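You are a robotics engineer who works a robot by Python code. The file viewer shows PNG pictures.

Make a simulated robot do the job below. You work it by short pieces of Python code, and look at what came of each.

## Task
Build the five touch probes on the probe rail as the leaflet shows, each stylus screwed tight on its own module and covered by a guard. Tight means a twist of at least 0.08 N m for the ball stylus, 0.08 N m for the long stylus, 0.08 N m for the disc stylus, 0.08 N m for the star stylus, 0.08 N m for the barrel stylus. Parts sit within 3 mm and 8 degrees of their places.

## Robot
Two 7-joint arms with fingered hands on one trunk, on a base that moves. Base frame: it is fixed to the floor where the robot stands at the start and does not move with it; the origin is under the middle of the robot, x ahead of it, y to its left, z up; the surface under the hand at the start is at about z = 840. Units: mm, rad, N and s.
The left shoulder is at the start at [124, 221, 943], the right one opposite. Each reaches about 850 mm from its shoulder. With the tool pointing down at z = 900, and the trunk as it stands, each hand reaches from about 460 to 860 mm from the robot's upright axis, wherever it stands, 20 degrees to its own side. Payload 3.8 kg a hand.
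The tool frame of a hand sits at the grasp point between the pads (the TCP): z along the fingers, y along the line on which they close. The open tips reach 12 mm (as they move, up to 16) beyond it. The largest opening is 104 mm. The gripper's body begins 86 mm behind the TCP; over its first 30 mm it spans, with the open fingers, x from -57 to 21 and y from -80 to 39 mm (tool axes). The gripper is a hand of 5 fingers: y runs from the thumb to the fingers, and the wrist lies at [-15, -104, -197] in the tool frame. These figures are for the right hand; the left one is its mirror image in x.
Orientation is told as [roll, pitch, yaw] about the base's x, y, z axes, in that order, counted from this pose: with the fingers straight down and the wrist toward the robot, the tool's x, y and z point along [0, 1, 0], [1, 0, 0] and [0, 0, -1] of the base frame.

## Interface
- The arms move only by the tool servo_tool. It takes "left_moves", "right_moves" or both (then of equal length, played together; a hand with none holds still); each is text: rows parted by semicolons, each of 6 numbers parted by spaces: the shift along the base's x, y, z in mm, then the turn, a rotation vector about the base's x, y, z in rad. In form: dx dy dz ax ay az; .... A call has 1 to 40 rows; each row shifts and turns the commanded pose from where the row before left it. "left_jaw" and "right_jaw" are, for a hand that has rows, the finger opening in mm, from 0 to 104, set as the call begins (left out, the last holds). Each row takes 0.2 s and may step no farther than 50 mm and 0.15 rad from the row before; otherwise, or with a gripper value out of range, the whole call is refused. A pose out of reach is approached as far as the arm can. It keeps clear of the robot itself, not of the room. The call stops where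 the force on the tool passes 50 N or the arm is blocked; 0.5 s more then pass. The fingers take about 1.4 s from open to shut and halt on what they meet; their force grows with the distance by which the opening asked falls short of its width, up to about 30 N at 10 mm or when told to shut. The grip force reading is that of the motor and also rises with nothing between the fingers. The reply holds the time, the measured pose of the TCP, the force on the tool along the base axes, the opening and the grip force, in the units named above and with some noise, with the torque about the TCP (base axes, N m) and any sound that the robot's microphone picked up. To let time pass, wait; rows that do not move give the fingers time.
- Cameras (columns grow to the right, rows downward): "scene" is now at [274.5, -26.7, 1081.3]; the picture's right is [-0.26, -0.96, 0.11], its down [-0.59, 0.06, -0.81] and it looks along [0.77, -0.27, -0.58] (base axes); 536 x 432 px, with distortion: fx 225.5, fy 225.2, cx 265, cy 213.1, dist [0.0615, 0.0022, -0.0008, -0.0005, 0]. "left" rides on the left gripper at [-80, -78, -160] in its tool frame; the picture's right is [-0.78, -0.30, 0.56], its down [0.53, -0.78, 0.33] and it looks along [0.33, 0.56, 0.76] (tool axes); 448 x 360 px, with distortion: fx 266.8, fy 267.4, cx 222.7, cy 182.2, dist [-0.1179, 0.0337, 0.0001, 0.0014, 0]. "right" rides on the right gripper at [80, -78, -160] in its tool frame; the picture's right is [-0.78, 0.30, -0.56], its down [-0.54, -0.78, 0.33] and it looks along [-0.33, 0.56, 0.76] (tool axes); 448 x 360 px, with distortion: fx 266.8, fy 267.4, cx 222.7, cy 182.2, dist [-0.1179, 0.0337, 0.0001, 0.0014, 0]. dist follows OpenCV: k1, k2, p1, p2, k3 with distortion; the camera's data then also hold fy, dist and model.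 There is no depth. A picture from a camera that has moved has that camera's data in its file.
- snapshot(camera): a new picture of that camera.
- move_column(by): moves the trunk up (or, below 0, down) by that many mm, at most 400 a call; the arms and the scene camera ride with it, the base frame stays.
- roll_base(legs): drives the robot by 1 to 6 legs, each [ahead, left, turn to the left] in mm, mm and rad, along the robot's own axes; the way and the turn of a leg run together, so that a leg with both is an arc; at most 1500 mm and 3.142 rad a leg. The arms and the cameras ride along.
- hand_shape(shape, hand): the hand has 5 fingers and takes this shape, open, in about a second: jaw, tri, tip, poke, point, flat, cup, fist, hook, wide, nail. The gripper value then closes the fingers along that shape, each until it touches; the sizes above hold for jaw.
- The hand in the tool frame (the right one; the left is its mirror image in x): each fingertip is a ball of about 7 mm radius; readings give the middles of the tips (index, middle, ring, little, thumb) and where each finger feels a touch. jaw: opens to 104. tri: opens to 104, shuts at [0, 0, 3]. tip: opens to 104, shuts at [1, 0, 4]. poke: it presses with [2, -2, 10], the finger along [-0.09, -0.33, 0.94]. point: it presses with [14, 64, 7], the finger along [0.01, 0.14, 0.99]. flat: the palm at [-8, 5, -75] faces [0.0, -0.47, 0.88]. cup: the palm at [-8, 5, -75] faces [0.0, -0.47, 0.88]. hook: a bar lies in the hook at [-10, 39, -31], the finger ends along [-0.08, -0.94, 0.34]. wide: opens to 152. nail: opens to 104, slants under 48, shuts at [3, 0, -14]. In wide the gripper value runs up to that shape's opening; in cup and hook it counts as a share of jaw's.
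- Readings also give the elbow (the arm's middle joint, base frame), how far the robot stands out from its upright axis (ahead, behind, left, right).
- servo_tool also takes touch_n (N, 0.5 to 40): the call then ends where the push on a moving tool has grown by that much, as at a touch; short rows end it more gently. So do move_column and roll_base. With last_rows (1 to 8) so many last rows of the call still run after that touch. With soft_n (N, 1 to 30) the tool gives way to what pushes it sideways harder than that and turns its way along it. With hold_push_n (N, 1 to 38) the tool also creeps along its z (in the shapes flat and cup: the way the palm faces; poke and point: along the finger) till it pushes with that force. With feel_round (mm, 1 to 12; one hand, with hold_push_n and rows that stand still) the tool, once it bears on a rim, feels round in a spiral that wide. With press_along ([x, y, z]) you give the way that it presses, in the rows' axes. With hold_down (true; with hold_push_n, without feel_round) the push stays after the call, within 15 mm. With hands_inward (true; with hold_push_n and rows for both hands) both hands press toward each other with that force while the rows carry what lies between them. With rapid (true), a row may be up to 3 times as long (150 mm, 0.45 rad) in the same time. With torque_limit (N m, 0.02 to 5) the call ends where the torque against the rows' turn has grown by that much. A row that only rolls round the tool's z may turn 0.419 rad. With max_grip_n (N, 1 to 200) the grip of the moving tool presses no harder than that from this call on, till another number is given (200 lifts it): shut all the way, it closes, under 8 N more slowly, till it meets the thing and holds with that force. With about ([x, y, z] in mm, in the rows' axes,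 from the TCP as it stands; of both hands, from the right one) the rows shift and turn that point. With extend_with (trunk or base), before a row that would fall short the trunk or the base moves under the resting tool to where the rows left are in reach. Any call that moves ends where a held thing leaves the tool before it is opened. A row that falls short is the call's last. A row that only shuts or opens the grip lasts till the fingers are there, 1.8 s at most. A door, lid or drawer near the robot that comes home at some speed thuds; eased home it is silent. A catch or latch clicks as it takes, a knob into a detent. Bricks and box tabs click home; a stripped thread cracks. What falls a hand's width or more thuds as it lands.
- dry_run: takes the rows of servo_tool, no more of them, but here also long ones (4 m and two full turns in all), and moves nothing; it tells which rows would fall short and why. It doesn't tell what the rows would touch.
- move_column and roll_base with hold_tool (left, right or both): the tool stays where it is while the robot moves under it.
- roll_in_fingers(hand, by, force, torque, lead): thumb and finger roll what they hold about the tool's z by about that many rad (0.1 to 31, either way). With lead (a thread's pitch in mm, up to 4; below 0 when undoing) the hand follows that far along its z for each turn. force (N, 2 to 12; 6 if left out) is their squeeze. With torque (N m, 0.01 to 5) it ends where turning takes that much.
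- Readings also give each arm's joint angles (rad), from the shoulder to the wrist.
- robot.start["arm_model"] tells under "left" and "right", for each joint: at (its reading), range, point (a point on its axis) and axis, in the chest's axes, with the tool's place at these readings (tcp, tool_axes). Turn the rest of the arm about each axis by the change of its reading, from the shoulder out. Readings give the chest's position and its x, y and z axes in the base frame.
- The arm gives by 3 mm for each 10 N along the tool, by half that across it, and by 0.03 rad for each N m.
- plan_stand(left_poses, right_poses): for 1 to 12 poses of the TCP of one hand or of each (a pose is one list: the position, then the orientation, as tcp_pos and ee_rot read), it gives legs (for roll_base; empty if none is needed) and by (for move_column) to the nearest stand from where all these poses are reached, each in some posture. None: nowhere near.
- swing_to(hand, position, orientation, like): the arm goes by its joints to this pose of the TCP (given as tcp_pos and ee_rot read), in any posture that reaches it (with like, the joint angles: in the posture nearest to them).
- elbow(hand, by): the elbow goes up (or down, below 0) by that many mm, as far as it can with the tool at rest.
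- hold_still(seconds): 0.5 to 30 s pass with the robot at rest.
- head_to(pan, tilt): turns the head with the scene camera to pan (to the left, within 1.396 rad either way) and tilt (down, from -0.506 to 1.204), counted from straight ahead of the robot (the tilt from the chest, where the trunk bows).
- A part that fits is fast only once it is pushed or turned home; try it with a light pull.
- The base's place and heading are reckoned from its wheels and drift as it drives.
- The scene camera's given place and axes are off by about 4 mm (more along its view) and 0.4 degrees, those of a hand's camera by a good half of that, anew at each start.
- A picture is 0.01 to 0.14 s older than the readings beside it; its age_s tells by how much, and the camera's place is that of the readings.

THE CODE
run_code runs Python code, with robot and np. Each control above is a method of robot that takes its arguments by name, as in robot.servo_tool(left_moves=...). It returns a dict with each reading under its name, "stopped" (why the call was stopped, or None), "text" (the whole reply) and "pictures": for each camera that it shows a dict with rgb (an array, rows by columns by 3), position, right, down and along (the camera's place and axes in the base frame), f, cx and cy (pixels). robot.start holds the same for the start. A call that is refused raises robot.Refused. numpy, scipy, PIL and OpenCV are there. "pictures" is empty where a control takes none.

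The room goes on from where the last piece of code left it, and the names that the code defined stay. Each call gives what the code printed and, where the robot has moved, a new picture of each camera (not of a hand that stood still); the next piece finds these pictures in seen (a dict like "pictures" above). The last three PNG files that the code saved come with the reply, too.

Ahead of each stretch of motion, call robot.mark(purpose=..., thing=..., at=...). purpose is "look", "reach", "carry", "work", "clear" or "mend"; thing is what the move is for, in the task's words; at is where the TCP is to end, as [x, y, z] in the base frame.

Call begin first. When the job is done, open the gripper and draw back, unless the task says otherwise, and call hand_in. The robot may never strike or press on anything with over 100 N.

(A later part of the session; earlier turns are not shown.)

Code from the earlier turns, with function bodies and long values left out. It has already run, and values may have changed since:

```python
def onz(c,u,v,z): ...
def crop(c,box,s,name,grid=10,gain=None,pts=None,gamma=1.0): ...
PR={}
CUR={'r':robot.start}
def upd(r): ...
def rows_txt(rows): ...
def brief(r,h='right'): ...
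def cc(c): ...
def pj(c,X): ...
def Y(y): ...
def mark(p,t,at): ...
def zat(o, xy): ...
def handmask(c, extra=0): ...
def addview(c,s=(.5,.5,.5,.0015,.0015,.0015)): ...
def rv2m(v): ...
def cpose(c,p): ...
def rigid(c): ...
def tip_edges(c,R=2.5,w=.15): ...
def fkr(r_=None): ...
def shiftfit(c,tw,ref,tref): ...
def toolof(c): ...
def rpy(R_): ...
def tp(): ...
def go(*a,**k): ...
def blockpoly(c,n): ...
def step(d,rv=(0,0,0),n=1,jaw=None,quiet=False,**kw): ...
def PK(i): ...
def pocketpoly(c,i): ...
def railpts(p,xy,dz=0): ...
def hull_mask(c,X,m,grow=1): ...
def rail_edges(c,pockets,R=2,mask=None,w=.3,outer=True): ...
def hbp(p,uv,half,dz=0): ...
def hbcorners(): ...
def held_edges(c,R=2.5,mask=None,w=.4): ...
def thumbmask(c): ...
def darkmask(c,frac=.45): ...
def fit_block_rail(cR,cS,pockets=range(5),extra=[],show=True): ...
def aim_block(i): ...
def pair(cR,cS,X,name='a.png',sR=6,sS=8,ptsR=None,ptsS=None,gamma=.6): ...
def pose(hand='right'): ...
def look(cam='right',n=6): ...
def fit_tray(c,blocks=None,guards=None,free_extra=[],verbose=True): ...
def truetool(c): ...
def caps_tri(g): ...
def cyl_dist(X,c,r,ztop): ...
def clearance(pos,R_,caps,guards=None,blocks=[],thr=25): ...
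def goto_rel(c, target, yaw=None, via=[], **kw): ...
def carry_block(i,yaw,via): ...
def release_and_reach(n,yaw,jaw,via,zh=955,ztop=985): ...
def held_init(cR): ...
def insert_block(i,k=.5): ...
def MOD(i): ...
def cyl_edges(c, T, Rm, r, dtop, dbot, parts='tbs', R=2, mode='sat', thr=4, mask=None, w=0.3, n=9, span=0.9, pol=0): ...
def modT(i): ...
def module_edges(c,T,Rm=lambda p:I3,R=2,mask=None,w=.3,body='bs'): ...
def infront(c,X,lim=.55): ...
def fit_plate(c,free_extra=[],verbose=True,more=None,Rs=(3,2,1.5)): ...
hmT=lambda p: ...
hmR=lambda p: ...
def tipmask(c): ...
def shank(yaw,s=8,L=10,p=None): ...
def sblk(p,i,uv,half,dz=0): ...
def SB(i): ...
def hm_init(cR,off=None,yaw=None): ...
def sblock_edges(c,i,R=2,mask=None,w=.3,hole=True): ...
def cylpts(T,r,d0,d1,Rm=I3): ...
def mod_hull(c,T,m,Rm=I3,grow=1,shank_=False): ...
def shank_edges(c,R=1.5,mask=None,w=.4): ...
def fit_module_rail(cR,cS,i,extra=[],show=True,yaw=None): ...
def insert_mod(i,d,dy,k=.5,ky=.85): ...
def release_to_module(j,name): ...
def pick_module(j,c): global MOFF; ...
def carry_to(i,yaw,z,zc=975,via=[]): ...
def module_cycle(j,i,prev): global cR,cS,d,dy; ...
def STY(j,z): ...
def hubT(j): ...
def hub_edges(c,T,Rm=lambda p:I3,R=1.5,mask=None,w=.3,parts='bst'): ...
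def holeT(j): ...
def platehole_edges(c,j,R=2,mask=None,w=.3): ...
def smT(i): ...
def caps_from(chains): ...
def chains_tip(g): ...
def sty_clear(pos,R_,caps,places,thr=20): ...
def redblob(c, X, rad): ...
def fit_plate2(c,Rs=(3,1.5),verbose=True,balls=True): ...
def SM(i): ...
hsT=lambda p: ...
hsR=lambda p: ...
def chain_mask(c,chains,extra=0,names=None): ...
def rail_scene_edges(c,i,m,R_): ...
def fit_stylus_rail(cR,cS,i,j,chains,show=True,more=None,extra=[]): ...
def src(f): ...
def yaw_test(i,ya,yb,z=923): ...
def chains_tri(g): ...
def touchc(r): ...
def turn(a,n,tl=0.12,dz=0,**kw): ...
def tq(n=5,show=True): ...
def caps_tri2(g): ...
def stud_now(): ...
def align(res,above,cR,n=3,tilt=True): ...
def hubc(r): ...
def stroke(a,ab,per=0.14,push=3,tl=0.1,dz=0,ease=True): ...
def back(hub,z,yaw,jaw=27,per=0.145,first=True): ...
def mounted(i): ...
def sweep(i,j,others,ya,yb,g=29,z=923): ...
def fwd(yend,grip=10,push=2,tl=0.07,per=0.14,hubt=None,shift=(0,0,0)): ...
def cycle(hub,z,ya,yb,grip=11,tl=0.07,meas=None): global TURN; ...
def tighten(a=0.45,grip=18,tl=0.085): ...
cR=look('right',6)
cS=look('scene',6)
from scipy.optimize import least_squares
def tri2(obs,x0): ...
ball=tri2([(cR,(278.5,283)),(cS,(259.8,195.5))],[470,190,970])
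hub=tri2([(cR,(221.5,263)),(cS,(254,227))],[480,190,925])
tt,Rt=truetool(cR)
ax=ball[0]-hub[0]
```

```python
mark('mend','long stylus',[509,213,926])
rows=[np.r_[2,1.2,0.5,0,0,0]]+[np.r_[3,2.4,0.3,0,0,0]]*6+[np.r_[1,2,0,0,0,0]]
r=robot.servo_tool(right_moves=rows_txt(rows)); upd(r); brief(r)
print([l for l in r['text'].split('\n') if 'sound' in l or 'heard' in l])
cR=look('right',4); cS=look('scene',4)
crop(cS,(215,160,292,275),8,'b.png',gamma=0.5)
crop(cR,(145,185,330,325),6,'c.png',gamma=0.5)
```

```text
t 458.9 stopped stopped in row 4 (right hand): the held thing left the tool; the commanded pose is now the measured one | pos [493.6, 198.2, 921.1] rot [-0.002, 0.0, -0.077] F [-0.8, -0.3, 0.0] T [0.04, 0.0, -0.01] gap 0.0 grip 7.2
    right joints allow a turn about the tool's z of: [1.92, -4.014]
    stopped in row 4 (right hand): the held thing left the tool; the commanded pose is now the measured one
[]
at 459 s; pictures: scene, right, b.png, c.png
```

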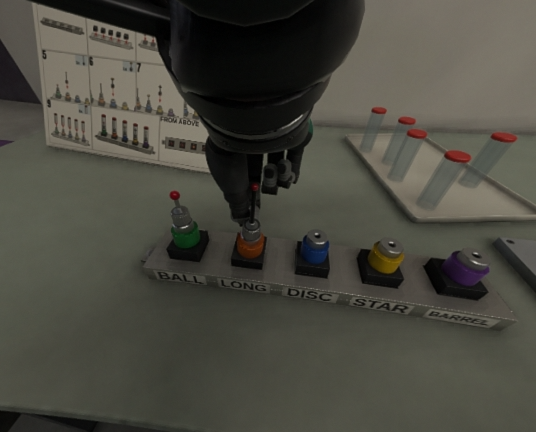

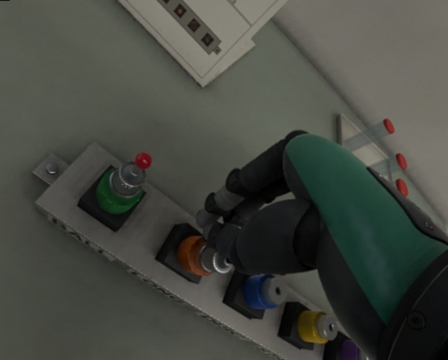

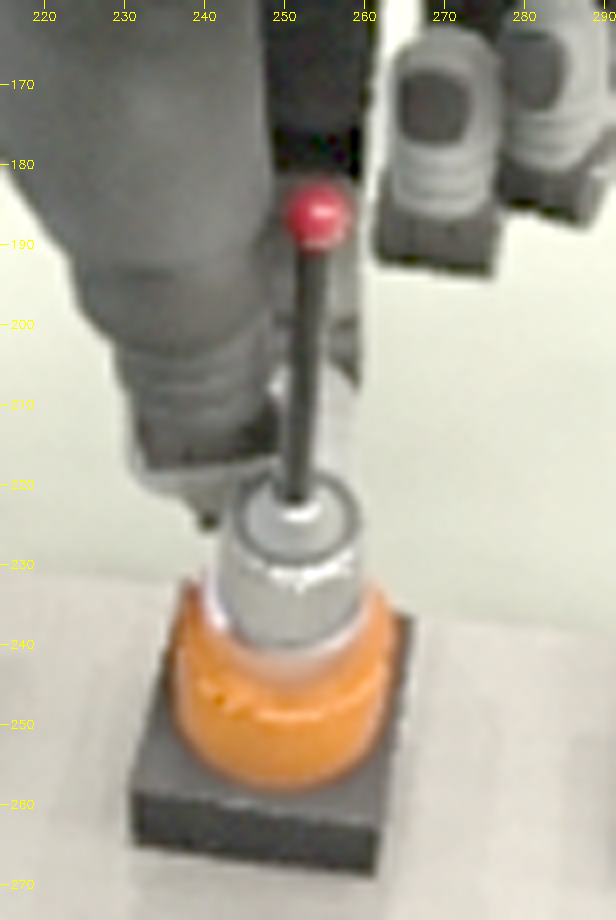

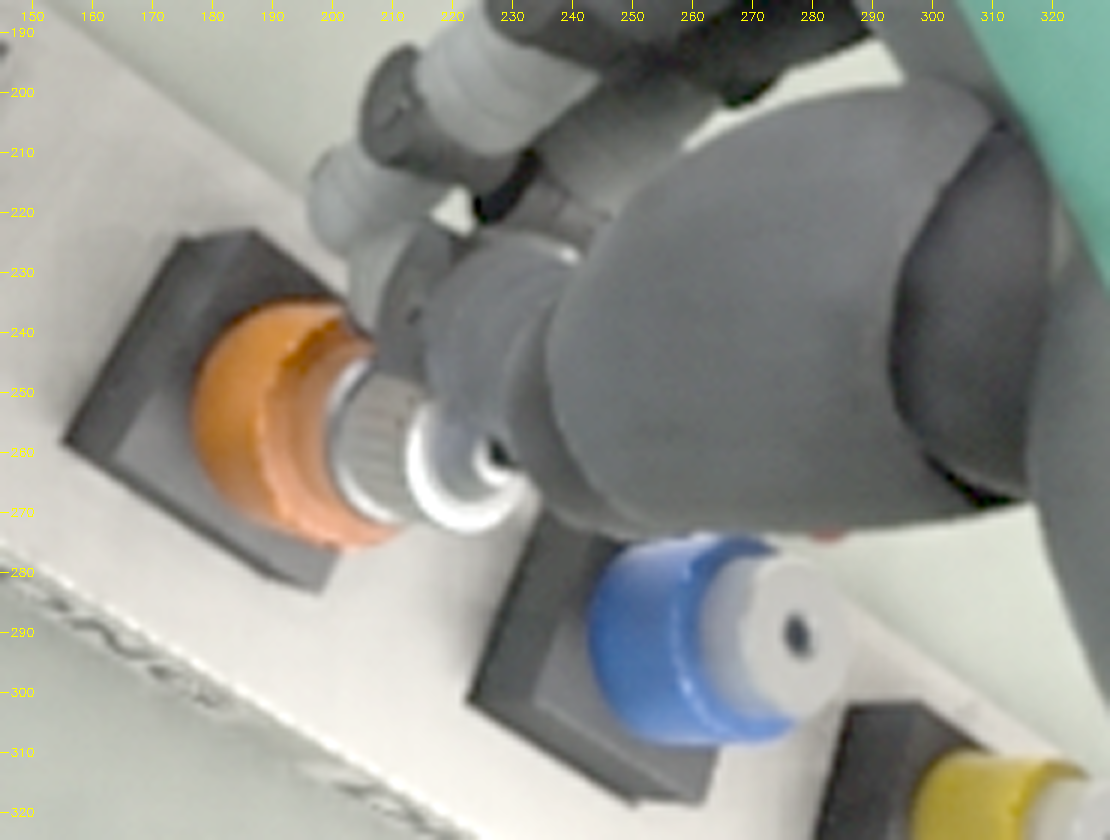

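```python
rows=[np.r_[2.4,2.3,0.5,0,0,0]]*6+[np.r_[0.3,1.5,0,0,0,0]]
r=robot.servo_tool(right_moves=rows_txt(rows)); upd(r); brief(r)
print([l for l in r['text'].split('\n') if 'sound' in l or 'heard' in l])
cR=look('right',4); cS=look('scene',4)
crop(cS,(210,160,292,275),8,'b.png',gamma=0.5)
crop(cR,(145,185,330,325),6,'c.png',gamma=0.5)
```

```text
t 460.9 stopped None | pos [509.3, 214.0, 926.0] rot [-0.002, 0.0, -0.077] F [-0.2, -0.1, -0.3] T [-0.04, 0.0, -0.01] gap 0.0 grip 17.7
    right joints allow a turn about the tool's z of: [1.92, -3.665]
[]
at 463 s; pictures: scene, right, b.png, c.png
```

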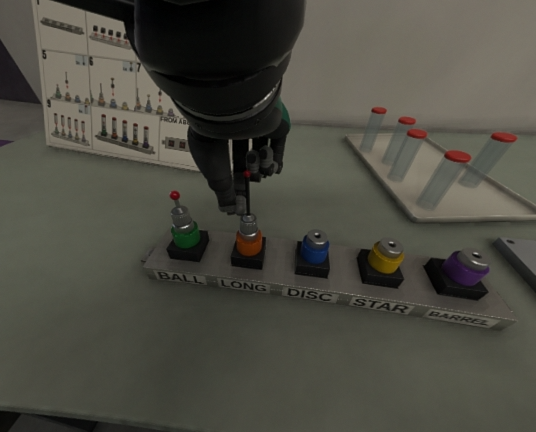

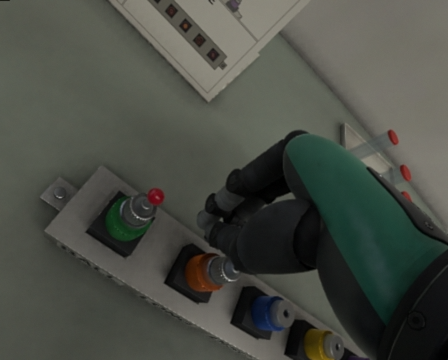

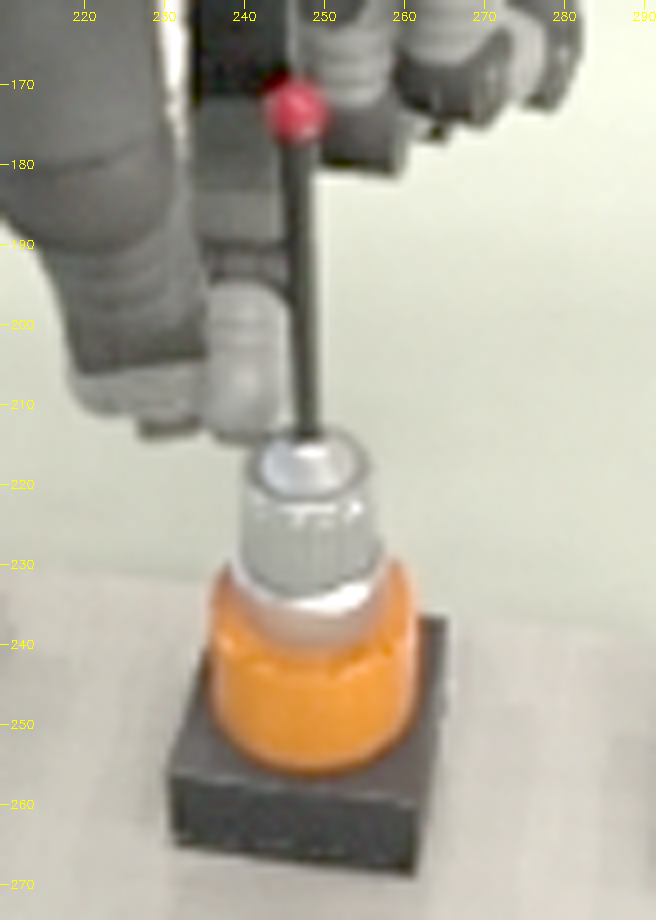

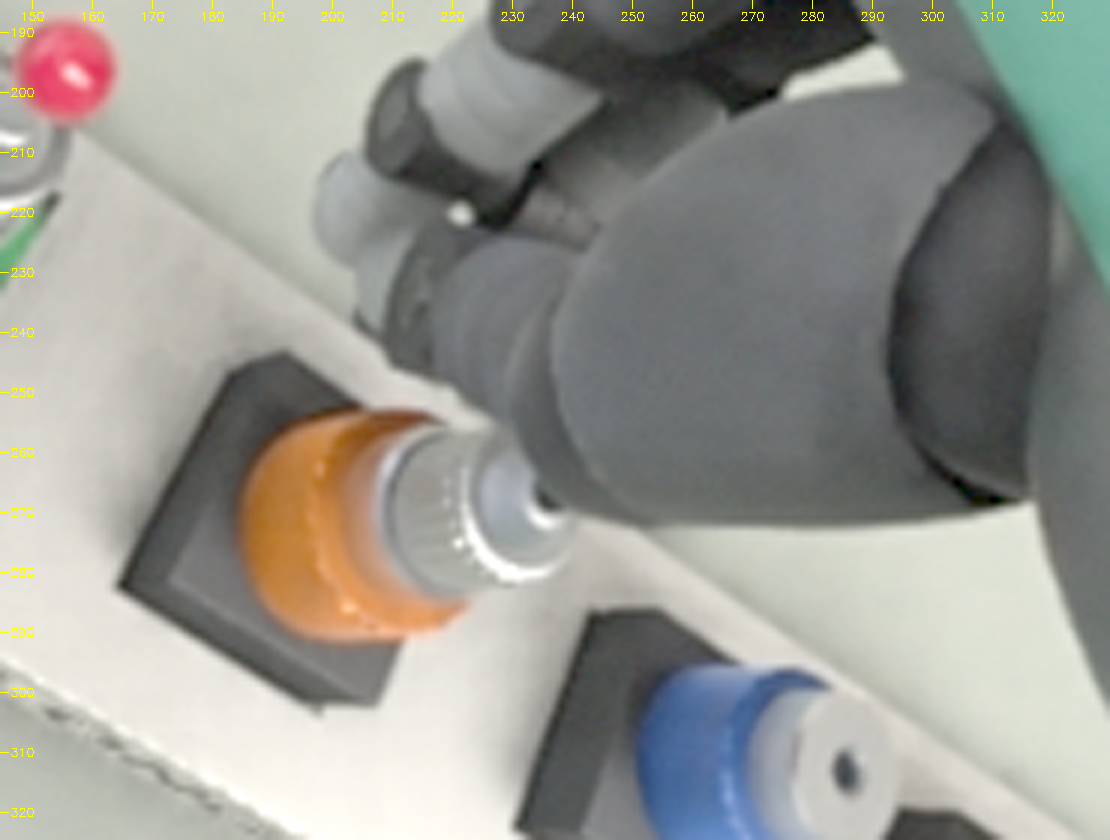

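```python
p,R=pose()
HB=np.array([488.8,194.6])
pn=np.r_[HB,0]-R@np.array([1.0,0.8,0]); pn[2]=923.8
d=pn-p; print(d)
for s in np.linspace(0,1,6): print(sty_clear(p+d*s,R,caps_tri2(42),{0:mounted(1),3:mounted(0)},thr=40))
mark('mend','long stylus',pn.round().tolist())
r=robot.servo_tool(right_moves='0 0 0 0 0 0',right_jaw=42); upd(r); brief(r)
r=robot.servo_tool(right_moves=rows_txt([np.r_[d*k,0,0,0] for k in (0.1,0.25,0.3,0.25,0.1)])); upd(r); brief(r)
cR=look('right',4); cS=look('scene',4)
res=fit_stylus_rail(cR,cS,1,0,chains_tri(42))
print(PR['hs'],truetool(cR)[0],pose()[0],r['right_fingertips'])
```

```text
[-20.94 -20.37  -1.38]
{'long': (1.6, 'ring')}
{'long': (1.4, 'ring')}
{'long': (3.8, 'ring')}
{'long': (7.8, 'ring')}
{'long': (12.4, 'ring')}
{'long': (13.7, 'index')}
t 464.0 stopped None | pos [509.3, 213.8, 926.0] rot [-0.002, 0.0, -0.079] F [-0.2, 0.5, -0.3] T [0.0, 0.0, 0.0] gap 41.8 grip 0.0
    right_mean force: [-0.17, -0.23, -0.09]
    right joints allow a turn about the tool's z of: [1.92, -3.665]
t 465.4 stopped None | pos [487.4, 192.7, 924.7] rot [0.0, 0.0, -0.077] F [-0.1, 0.2, -0.5] T [-0.03, -0.02, 0.01] gap 41.9 grip 0.0
    right joints allow a turn about the tool's z of: [1.745, -4.189]
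v97 [1.3929, -2.1725, -1.4606, -0.0001, -0.0004, -0.0005] +- [0.487, 0.439, 0.628, 0.002, 0.002, 0.002]
hs [489.5187, 194.4625, 926.3711, -0.0162, -0.0065] +- [0.575, 0.482, 0.996, 0.009, 0.008]
sm1 [-0.0624, -0.012, 1.2613] +- [0.26, 0.244, 0.358]
rms/max r 0.02/0.0
edges r1.08 r0.25 r0.55 r0.57 s0.59 s0.24 s0.55 s0.64 s0.64 s0.62 s0.48 s0.14 s0.29 s0.28 s0.71 s0.33 s0.60 s0.53 s0.28 s0.58 s0.30 s0.26 s0.47 s0.47 r0.84 r0.75 r1.22 s0.93 s0.54 s0.32
to go [0.29 0.38 4.47] tilt [-0.016, -0.007] hub top in tool [ 3.59  0.26 -2.69]
[489.52 194.46 926.37  -0.02  -0.01] [488.97 190.9  923.69] [487.55 193.12 925.11] [[8.4, 26.9, 4.6], [-8.6, 28.7, 4.2], [-24.9, -7.3, -54.9], [-36.5, -8.2, -62.2], [-0.1, -29.0, 2.7]]
at 465 s; pictures: scene, right, a.png
```

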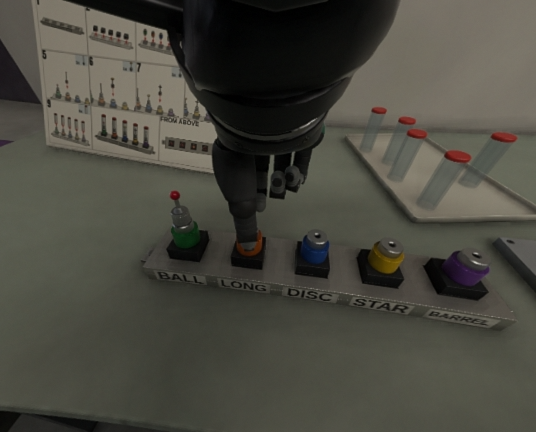

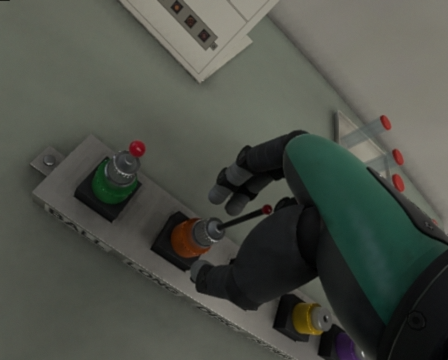

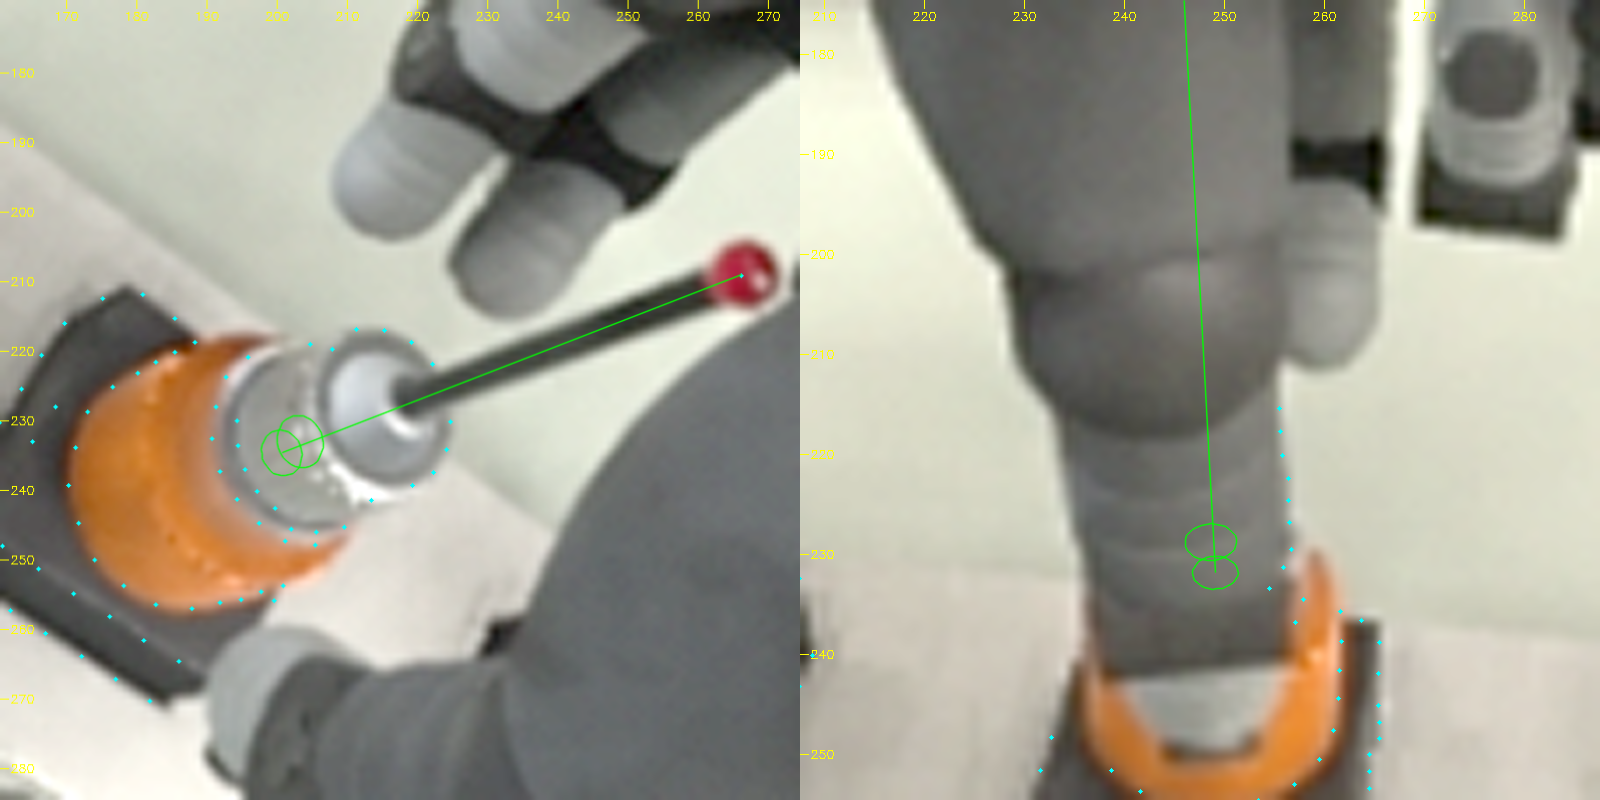

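```python
def tighten(a=0.3,grip=18,tl=0.11,push=4,hubt=(0,1,0),per=0.04):
    p,R=pose()
    n=int(np.ceil(a/per))
    rows=[np.zeros(6)]+[np.r_[0,0,0,0,0,-a/n]]*n
    t=robot.dry_run(right_moves=rows_txt(rows))['text']
    if not t.startswith('every row'): print('NOT MOVED',t[:300]); return None
    r=robot.servo_tool(right_moves=rows_txt(rows),right_jaw=0,max_grip_n=grip,about=(R@np.array(hubt,float)).tolist(),hold_push_n=push,torque_limit=tl); upd(r)
    print('tighten',r['stopped'],'turned %.2f'%(rpy(R)[2]-rpy(pose()[1])[2]),'T',r['right_ft_torque'],'F',r['right_ft_force'],'grip',r['right_grasp_force'],'hub',hubc(r)[0][:2].round(1),[l for l in r['text'].split('\n') if 'sound' in l or 'heard' in l])
    return r
mark('work','long stylus',[488,194,923])
r=robot.servo_tool(right_moves='0 0.4 -0.6 0 0 0;0 0.4 -0.6 0 0 0',right_jaw=20); upd(r)
r=robot.servo_tool(right_moves='0 0 0 0 0 0',right_jaw=0,max_grip_n=18); upd(r); brief(r); print(hubc(r))
h=hubc(r)[0]
if abs(h[0])<3.5:
    r=tighten(a=0.32,hubt=(h[0],h[1],0))
    tq(2)
cR=look('right',3); cS=look('scene',3)
pair(cR,cS,SM(1)+np.array([0,0,10]))
```

```text
t 468.0 stopped None | pos [487.5, 193.5, 924.7] rot [-0.002, 0.0, -0.079] F [0.5, -0.2, -0.4] T [0.02, -0.04, -0.03] gap 9.3 grip 12.2
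    right_mean force: [0.0, -0.01, 0.17]
    right_touch: [[6.0, 6.8, 3.4], [-4.6, 6.0, 5.2], -, -, [-0.4, -8.7, 3.0]]
    right joints allow a turn about the tool's z of: [1.745, -4.189]
(array([ 1.12, -0.43,  3.3 ]), np.float64(14.740752847852578))
tighten None turned 0.31 T [-0.05, -0.1, 0.08] F [1.8, 0.1, 3.4] grip 18.3 hub [1.3 1.8] []
Tz [0.1  0.12] mean T [-0.06 -0.07  0.11] F [1.06 0.21 3.16] grip 17.8 tips [[9.2, 11.9, 4.1], [-8.2, 10.4, 2.7], [-2.4, -10.4, 1.7]] [[5.7, 9.2, 4.0], [-4.4, 6.8, 7.6], None, None, [0.9, -7.1, 2.3]]
at 471 s; pictures: scene, right, a.png
```

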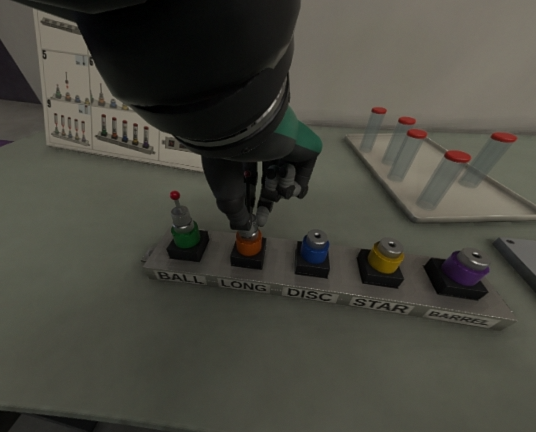

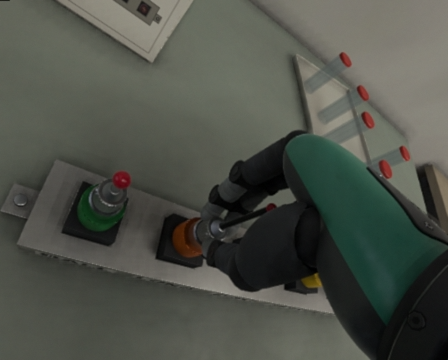

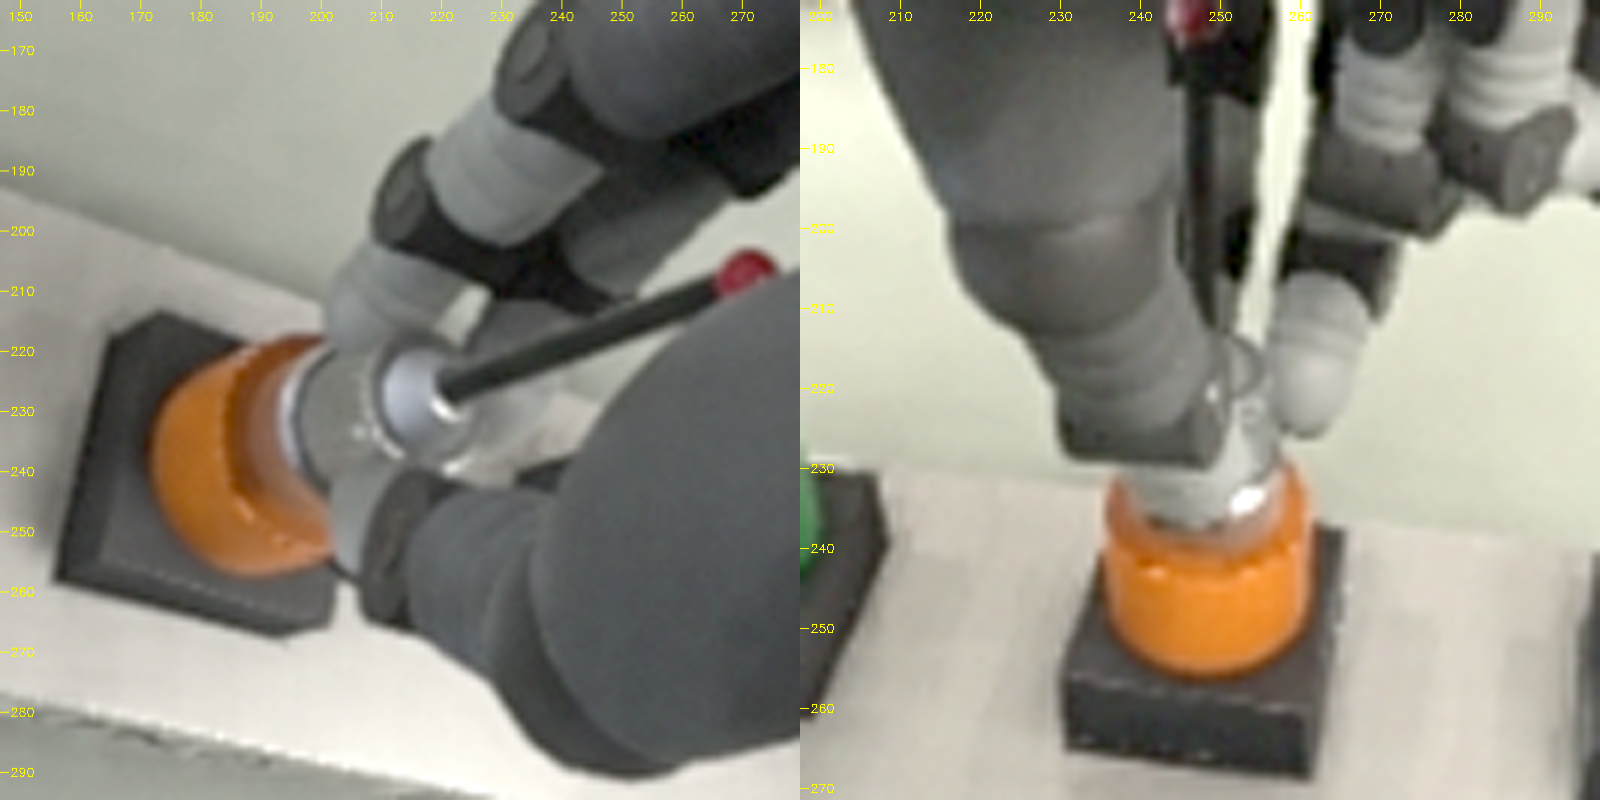

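```python
h=hubc(CUR['r'])[0]
r=tighten(a=0.2,hubt=(h[0],h[1],0),tl=0.05)
tq(4); print(hubc(CUR['r']))
```

```text
tighten None turned 0.20 T [0.04, -0.05, 0.1] F [-0.7, -0.4, 3.7] grip 17.7 hub [2.7 2.3] []
Tz [-0.05 -0.11 -0.09 -0.06] mean T [-0.08  0.01 -0.08] F [-4.66 -9.13  4.03] grip 15.6 tips [[6.7, 4.4, 3.0], [-9.0, 1.8, 2.2], [2.6, -3.9, 1.9]] [[9.4, 2.8, 8.1], None, None, None, None]
(array([-2.76,  6.2 ,  3.3 ]), np.float64(9.856380513469809))
at 475 s; pictures: scene, right
```

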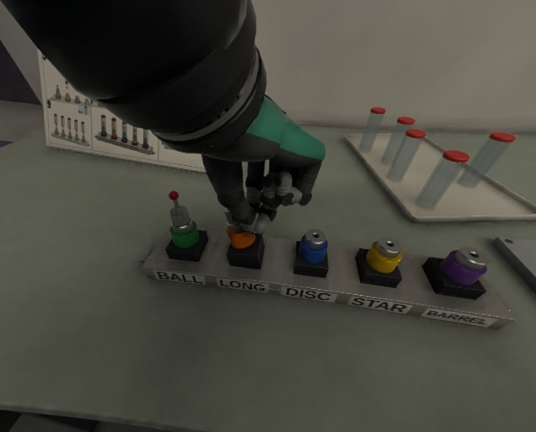

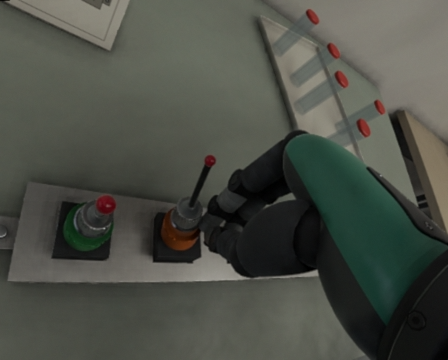

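```python
cR=look('right',4); cS=look('scene',4)
crop(cS,(205,175,292,280),9,'b.png',gamma=0.5)
crop(cR,(140,145,260,280),7,'c.png',gamma=0.5)
print(CUR['r']['right_tcp_pos'],CUR['r']['right_ee_rot'],CUR['r']['right_ft_force'],CUR['r']['right_fingertips'],pose()[0])
print([l for l in CUR['r']['text'].split('\n') if 'sound' in l or 'heard' in l])
```

```text
[484.8, 188.8, 921.7] [-0.011, 0.001, -0.601] [-5.1, -12.1, 4.1] [[6.8, 3.8, 3.0], [-10.5, 0.1, 2.8], [-25.1, -5.9, -62.6], [-36.3, -7.0, -68.2], [0.2, -3.2, 2.1]] [485.1  189.33 922.45]
[]
at 475 s; pictures: b.png, c.png
```

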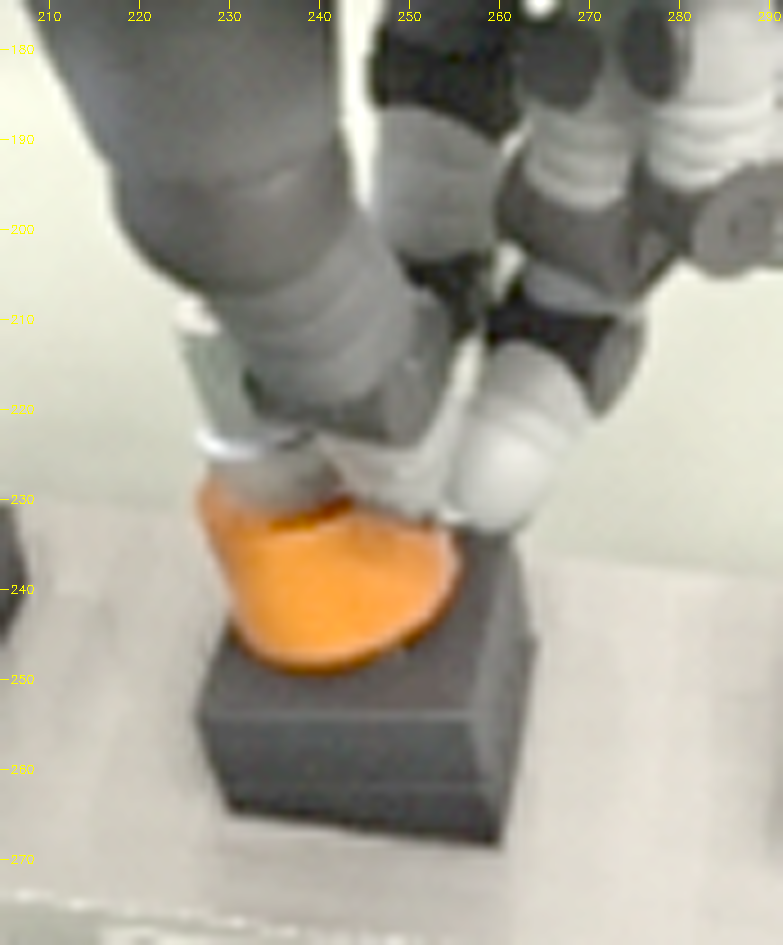

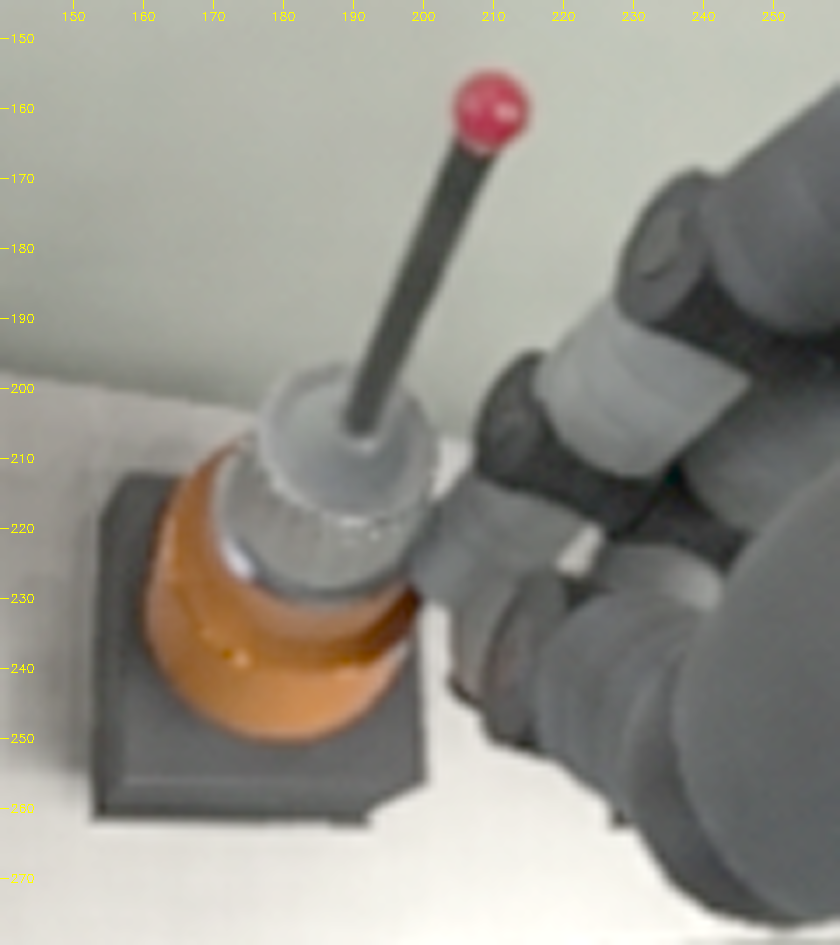

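```python
mark('mend','long stylus',[476,171,926])
rows=[np.r_[-1.5,-3,0.4,0,0,0]]*8
r=robot.servo_tool(right_moves=rows_txt(rows)); upd(r); brief(r)
print([l for l in r['text'].split('\n') if 'sound' in l or 'heard' in l])
cR=look('right',4); cS=look('scene',4)
crop(cS,(205,165,292,280),8,'b.png',gamma=0.5)
crop(cR,(130,135,260,280),7,'c.png',gamma=0.5)
```

```text
t 475.8 stopped stopped in row 1 (right hand): the held thing left the tool; the commanded pose is now the measured one | pos [484.8, 188.1, 921.8] rot [-0.015, 0.002, -0.604] F [-2.9, -5.1, 1.1] T [-0.03, 0.06, -0.02] gap 0.2 grip 18.0
    right joints allow a turn about the tool's z of: [1.222, -4.712]
    stopped in row 1 (right hand): the held thing left the tool; the commanded pose is now the measured one
[]
at 476 s; pictures: scene, b.png, c.png
```

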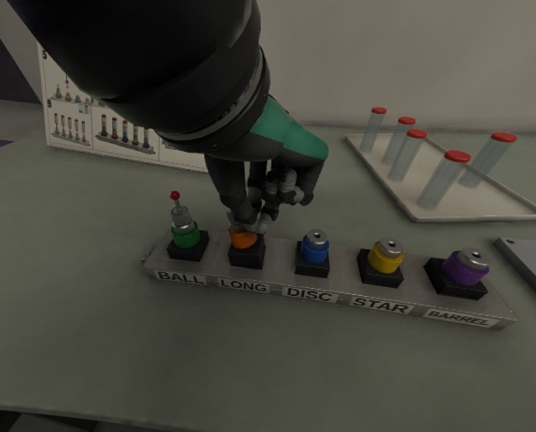

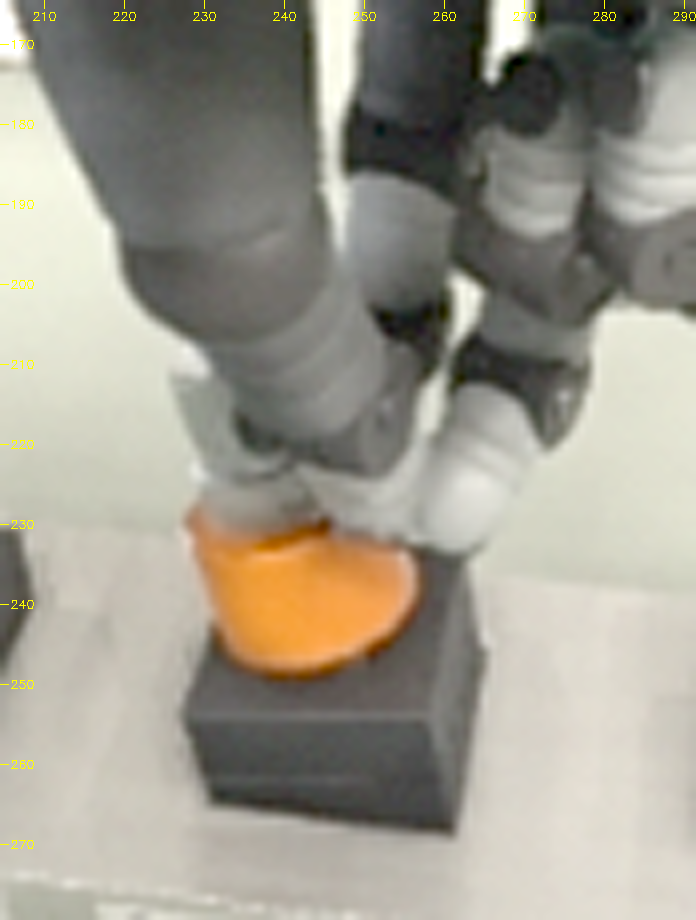

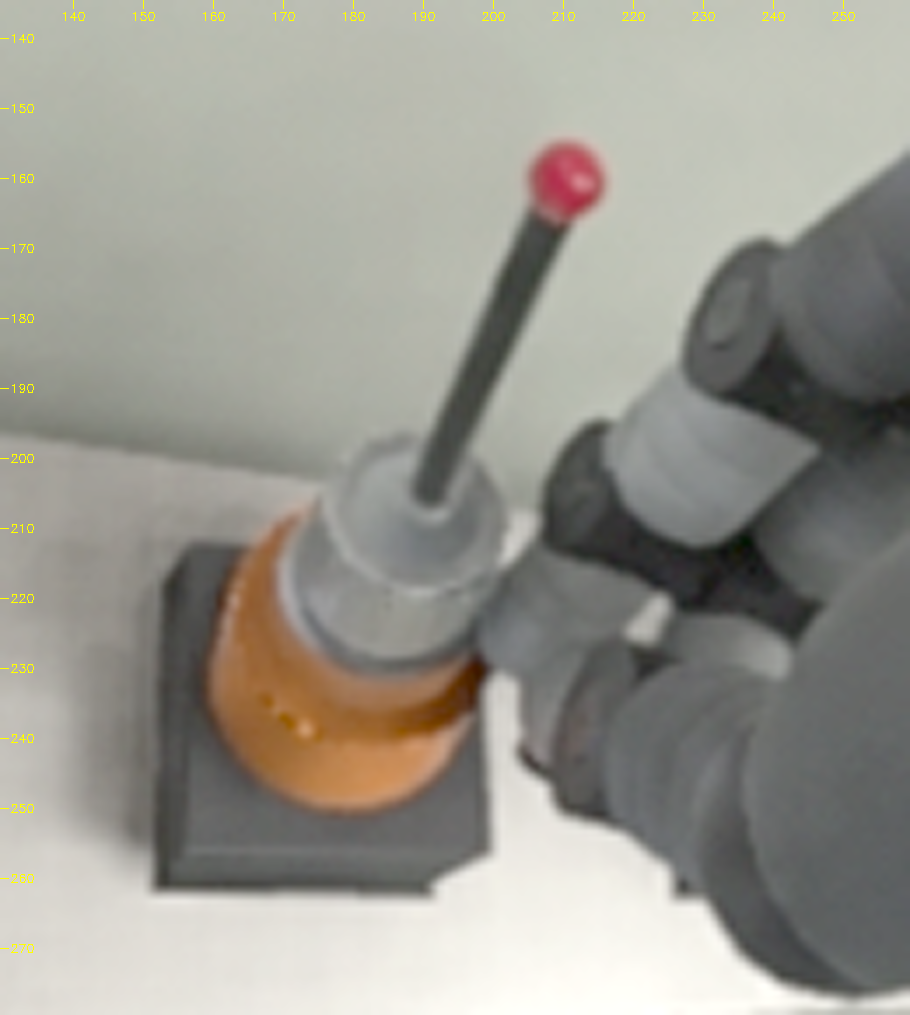

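```python
rows=[np.r_[-1.3,-2.6,0.5,0,0,0]]*7
r=robot.servo_tool(right_moves=rows_txt(rows)); upd(r); brief(r)
print([l for l in r['text'].split('\n') if 'sound' in l or 'heard' in l])
cR=look('right',4); cS=look('scene',4)
crop(cS,(205,165,292,280),8,'b.png',gamma=0.5)
crop(cR,(120,135,260,280),7,'c.png',gamma=0.5)
```

```text
t 477.5 stopped None | pos [477.4, 173.8, 925.7] rot [-0.009, 0.002, -0.602] F [-0.1, 0.9, -0.1] T [-0.01, 0.0, 0.0] gap 0.2 grip 18.1
    right joints allow a turn about the tool's z of: [1.222, 0.0]
[]
at 478 s; pictures: scene, right, b.png, c.png
```

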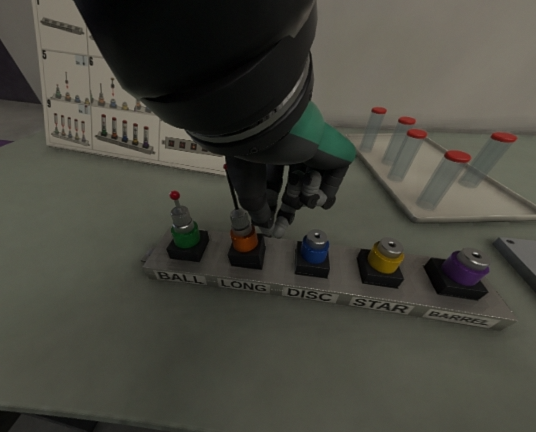

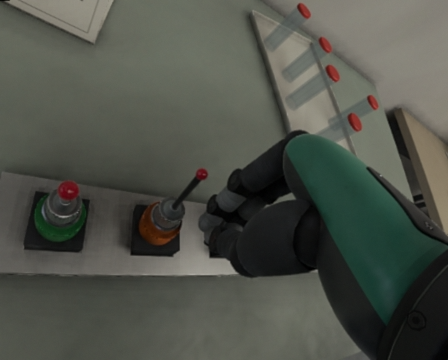

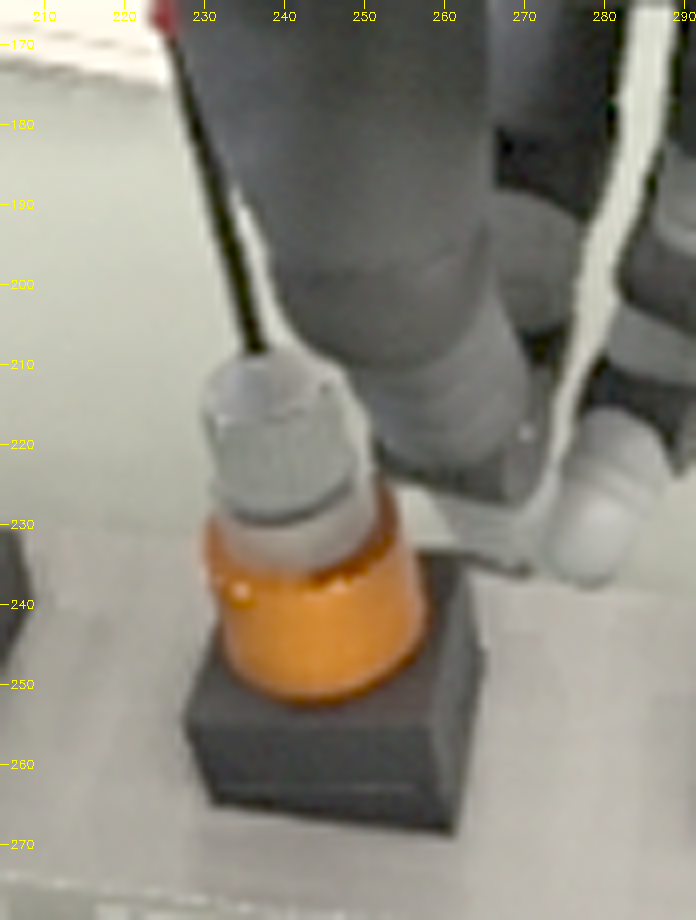

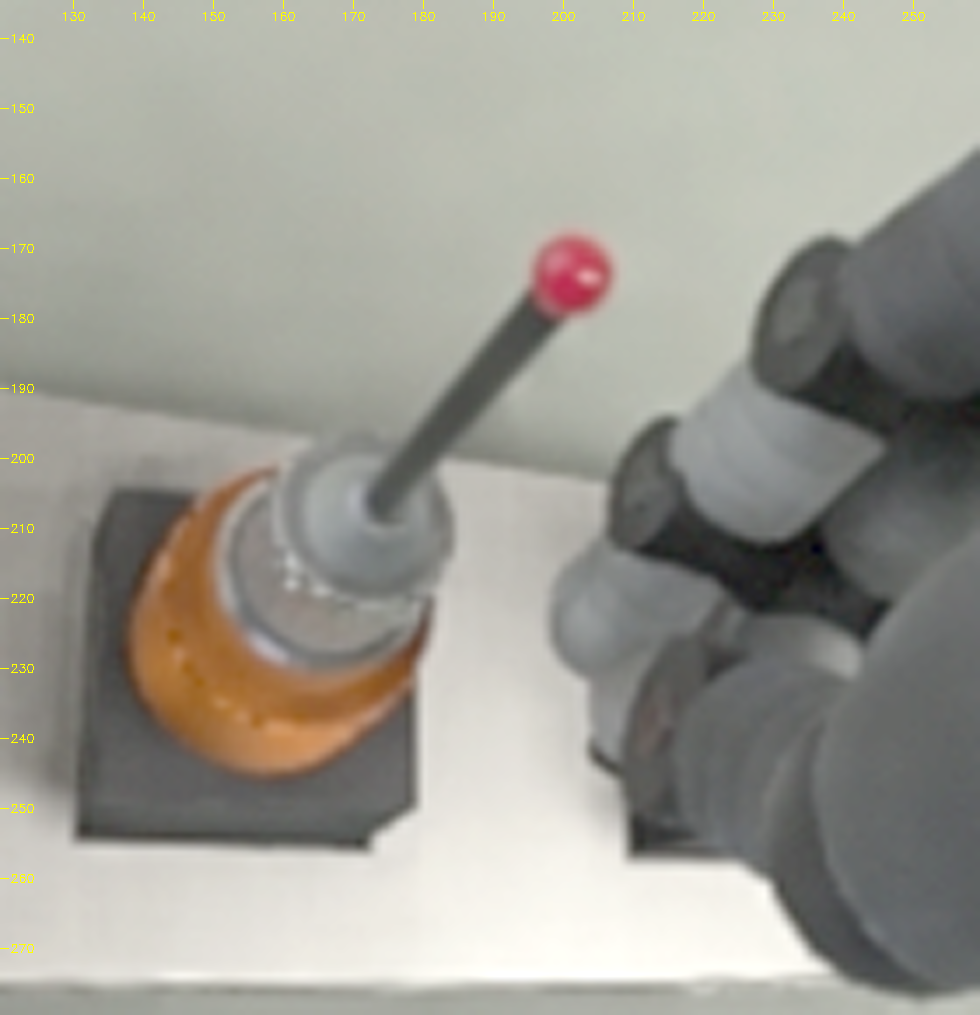

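```python
cR=look('right',6); cS=look('scene',6)
for c,s in ((cR,(1.5,1.5,1.5,0.002,0.002,0.002)),(cS,(0.7,0.7,0.7,0.002,0.002,0.002))): addview(c,s)
PR[cR['vp']][:3]=[1.5,0.0,-1.0]
print('green ball',tri2([(cR,(68.5,189.5)),(cS,(174.3,195.3))],[500,260,945]))
b=tri2([(cR,(201.3,174)),(cS,(225,166.5))],[470,190,970]); h=tri2([(cR,(171.5,208.5)),(cS,(237.8,212.5))],[480,190,925])
print(b,h,(b[0]-h[0])/np.linalg.norm(b[0]-h[0]))
nr=tri2([(cR,(179,249.7)),(cS,(258,255.2))],[470,180,885]); print('near right top',nr)
print('far right top (same z)',onz(cc(cS),262.5,233.3,nr[0][2]),'near left top',onz(cc(cS),227.6,253.7,880.5))
print(SB(1),PR['bs'],PK(1),pose()[0],CUR['r']['right_fingertips'])
crop(cS,(215,195,285,280),11,'b.png',gamma=0.45)
crop(cR,(120,190,200,270),11,'c.png',gamma=0.45)
```

```text
green ball (array([505.38, 268.25, 944.28]), array([-0.13,  0.1 ,  0.29, -0.2 ]))
(array([501.11, 214.05, 979.74]), array([-0.12,  0.09,  0.19, -0.22])) (array([497.72, 205.69, 926.3 ]), array([ 0.2 , -0.16, -0.31,  0.29])) [0.06 0.15 0.99]
near right top (array([473.47, 184.28, 884.76]), array([ 0.04, -0.04, -0.06,  0.05]))
far right top (same z) [507.04 177.95 884.76] near left top [480.06 218.41 880.5 ]
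[490.01 194.52 880.51] [35.41 26.37] [490.36 194.86 864.84] [477.08 173.3  926.15] [[7.6, 4.0, 3.4], [-10.5, 0.1, 2.8], [-25.1, -5.1, -64.3], [-37.5, -6.0, -69.5], [-0.4, -1.6, 2.3]]
at 478 s; pictures: b.png, c.png
```

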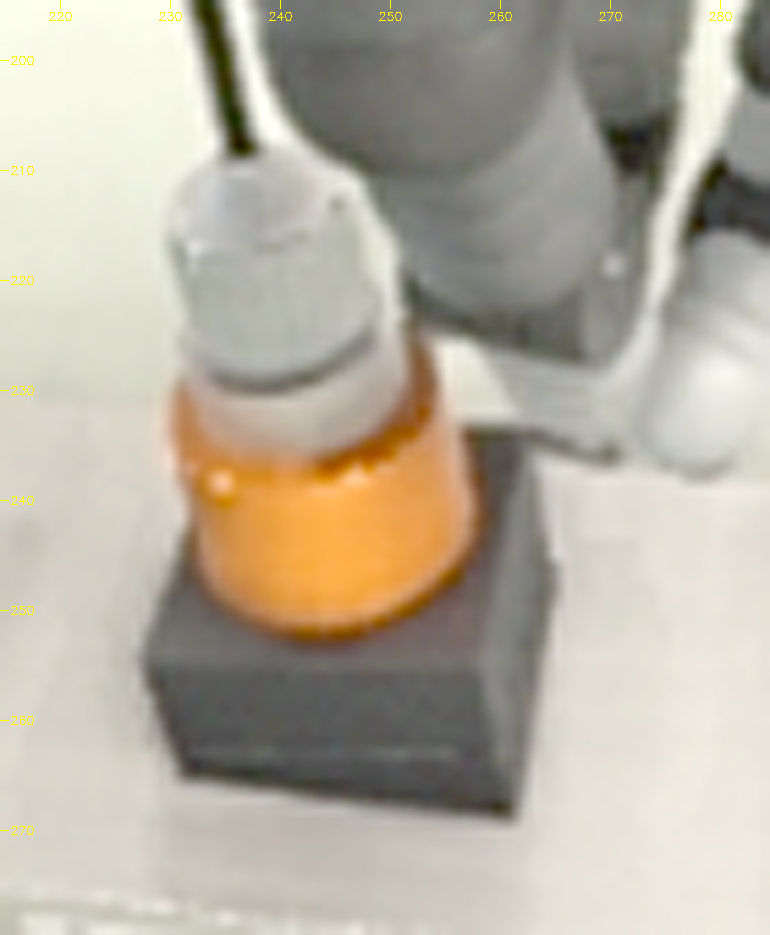

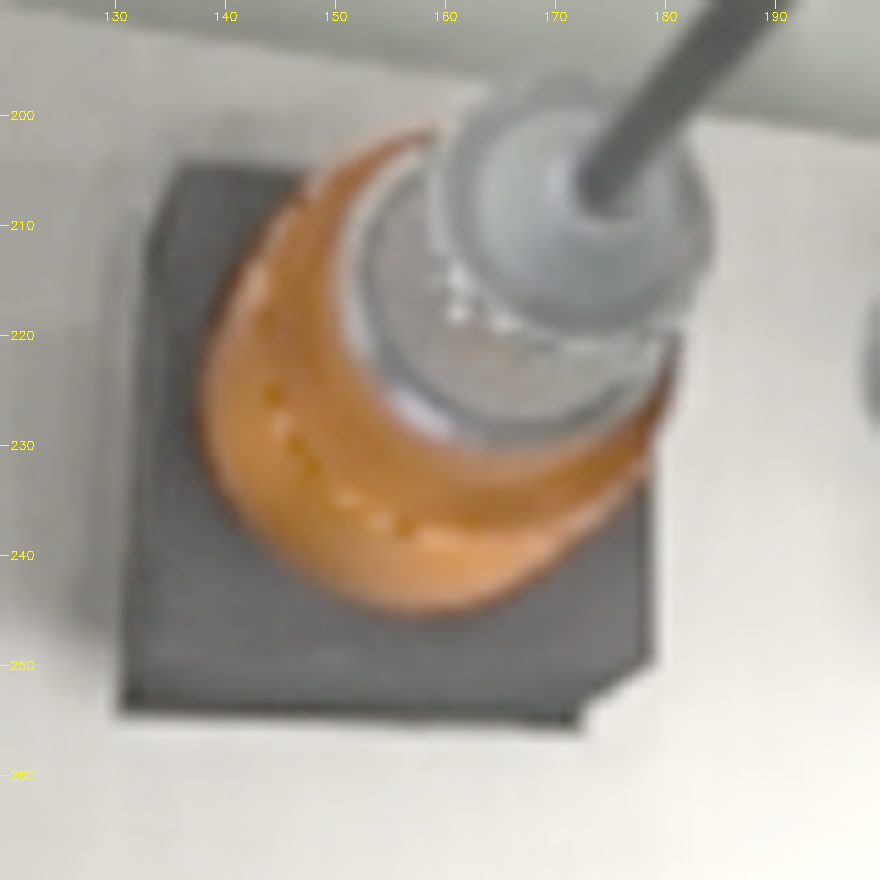

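```python
p,R=pose()
mark('mend','block of the long stylus',[500,170,891])
r=go([(np.array([493,167,921.]),Y(-0.35)),(np.array([499.9,170.2,903.]),Y(0.4))],rad=6,step=8,rstep=0.12)
if r is not None:
    upd(r)
    cR=look('right',4); cS=look('scene',4)
    p,R=pose(); tip=p+R@np.array(r['right_fingertips'][0]); print('index tip',tip)
    pair(cR,cS,np.array([497,182,890.]),sR=7,sS=9)
```

```text
t 479.8 stopped None | pos [500.9, 169.6, 901.2] rot [-0.001, 0.0, 0.4] F [-0.5, -0.7, -0.3] T [0.0, 0.01, 0.03] gap 0.2 grip 18.7
    right joints allow a turn about the tool's z of: [2.269, -3.665]
    elbow [378.6, -210.4, 1050.1] q [2.429, 0.764, -1.459, 2.269, 1.499, -1.412, 1.168]
    true tool [500.9 169.9 901.8] [-0.003, -0.0, 0.4]
index tip [501.59 178.42 898.35]
at 480 s; pictures: scene, right, a.png
```

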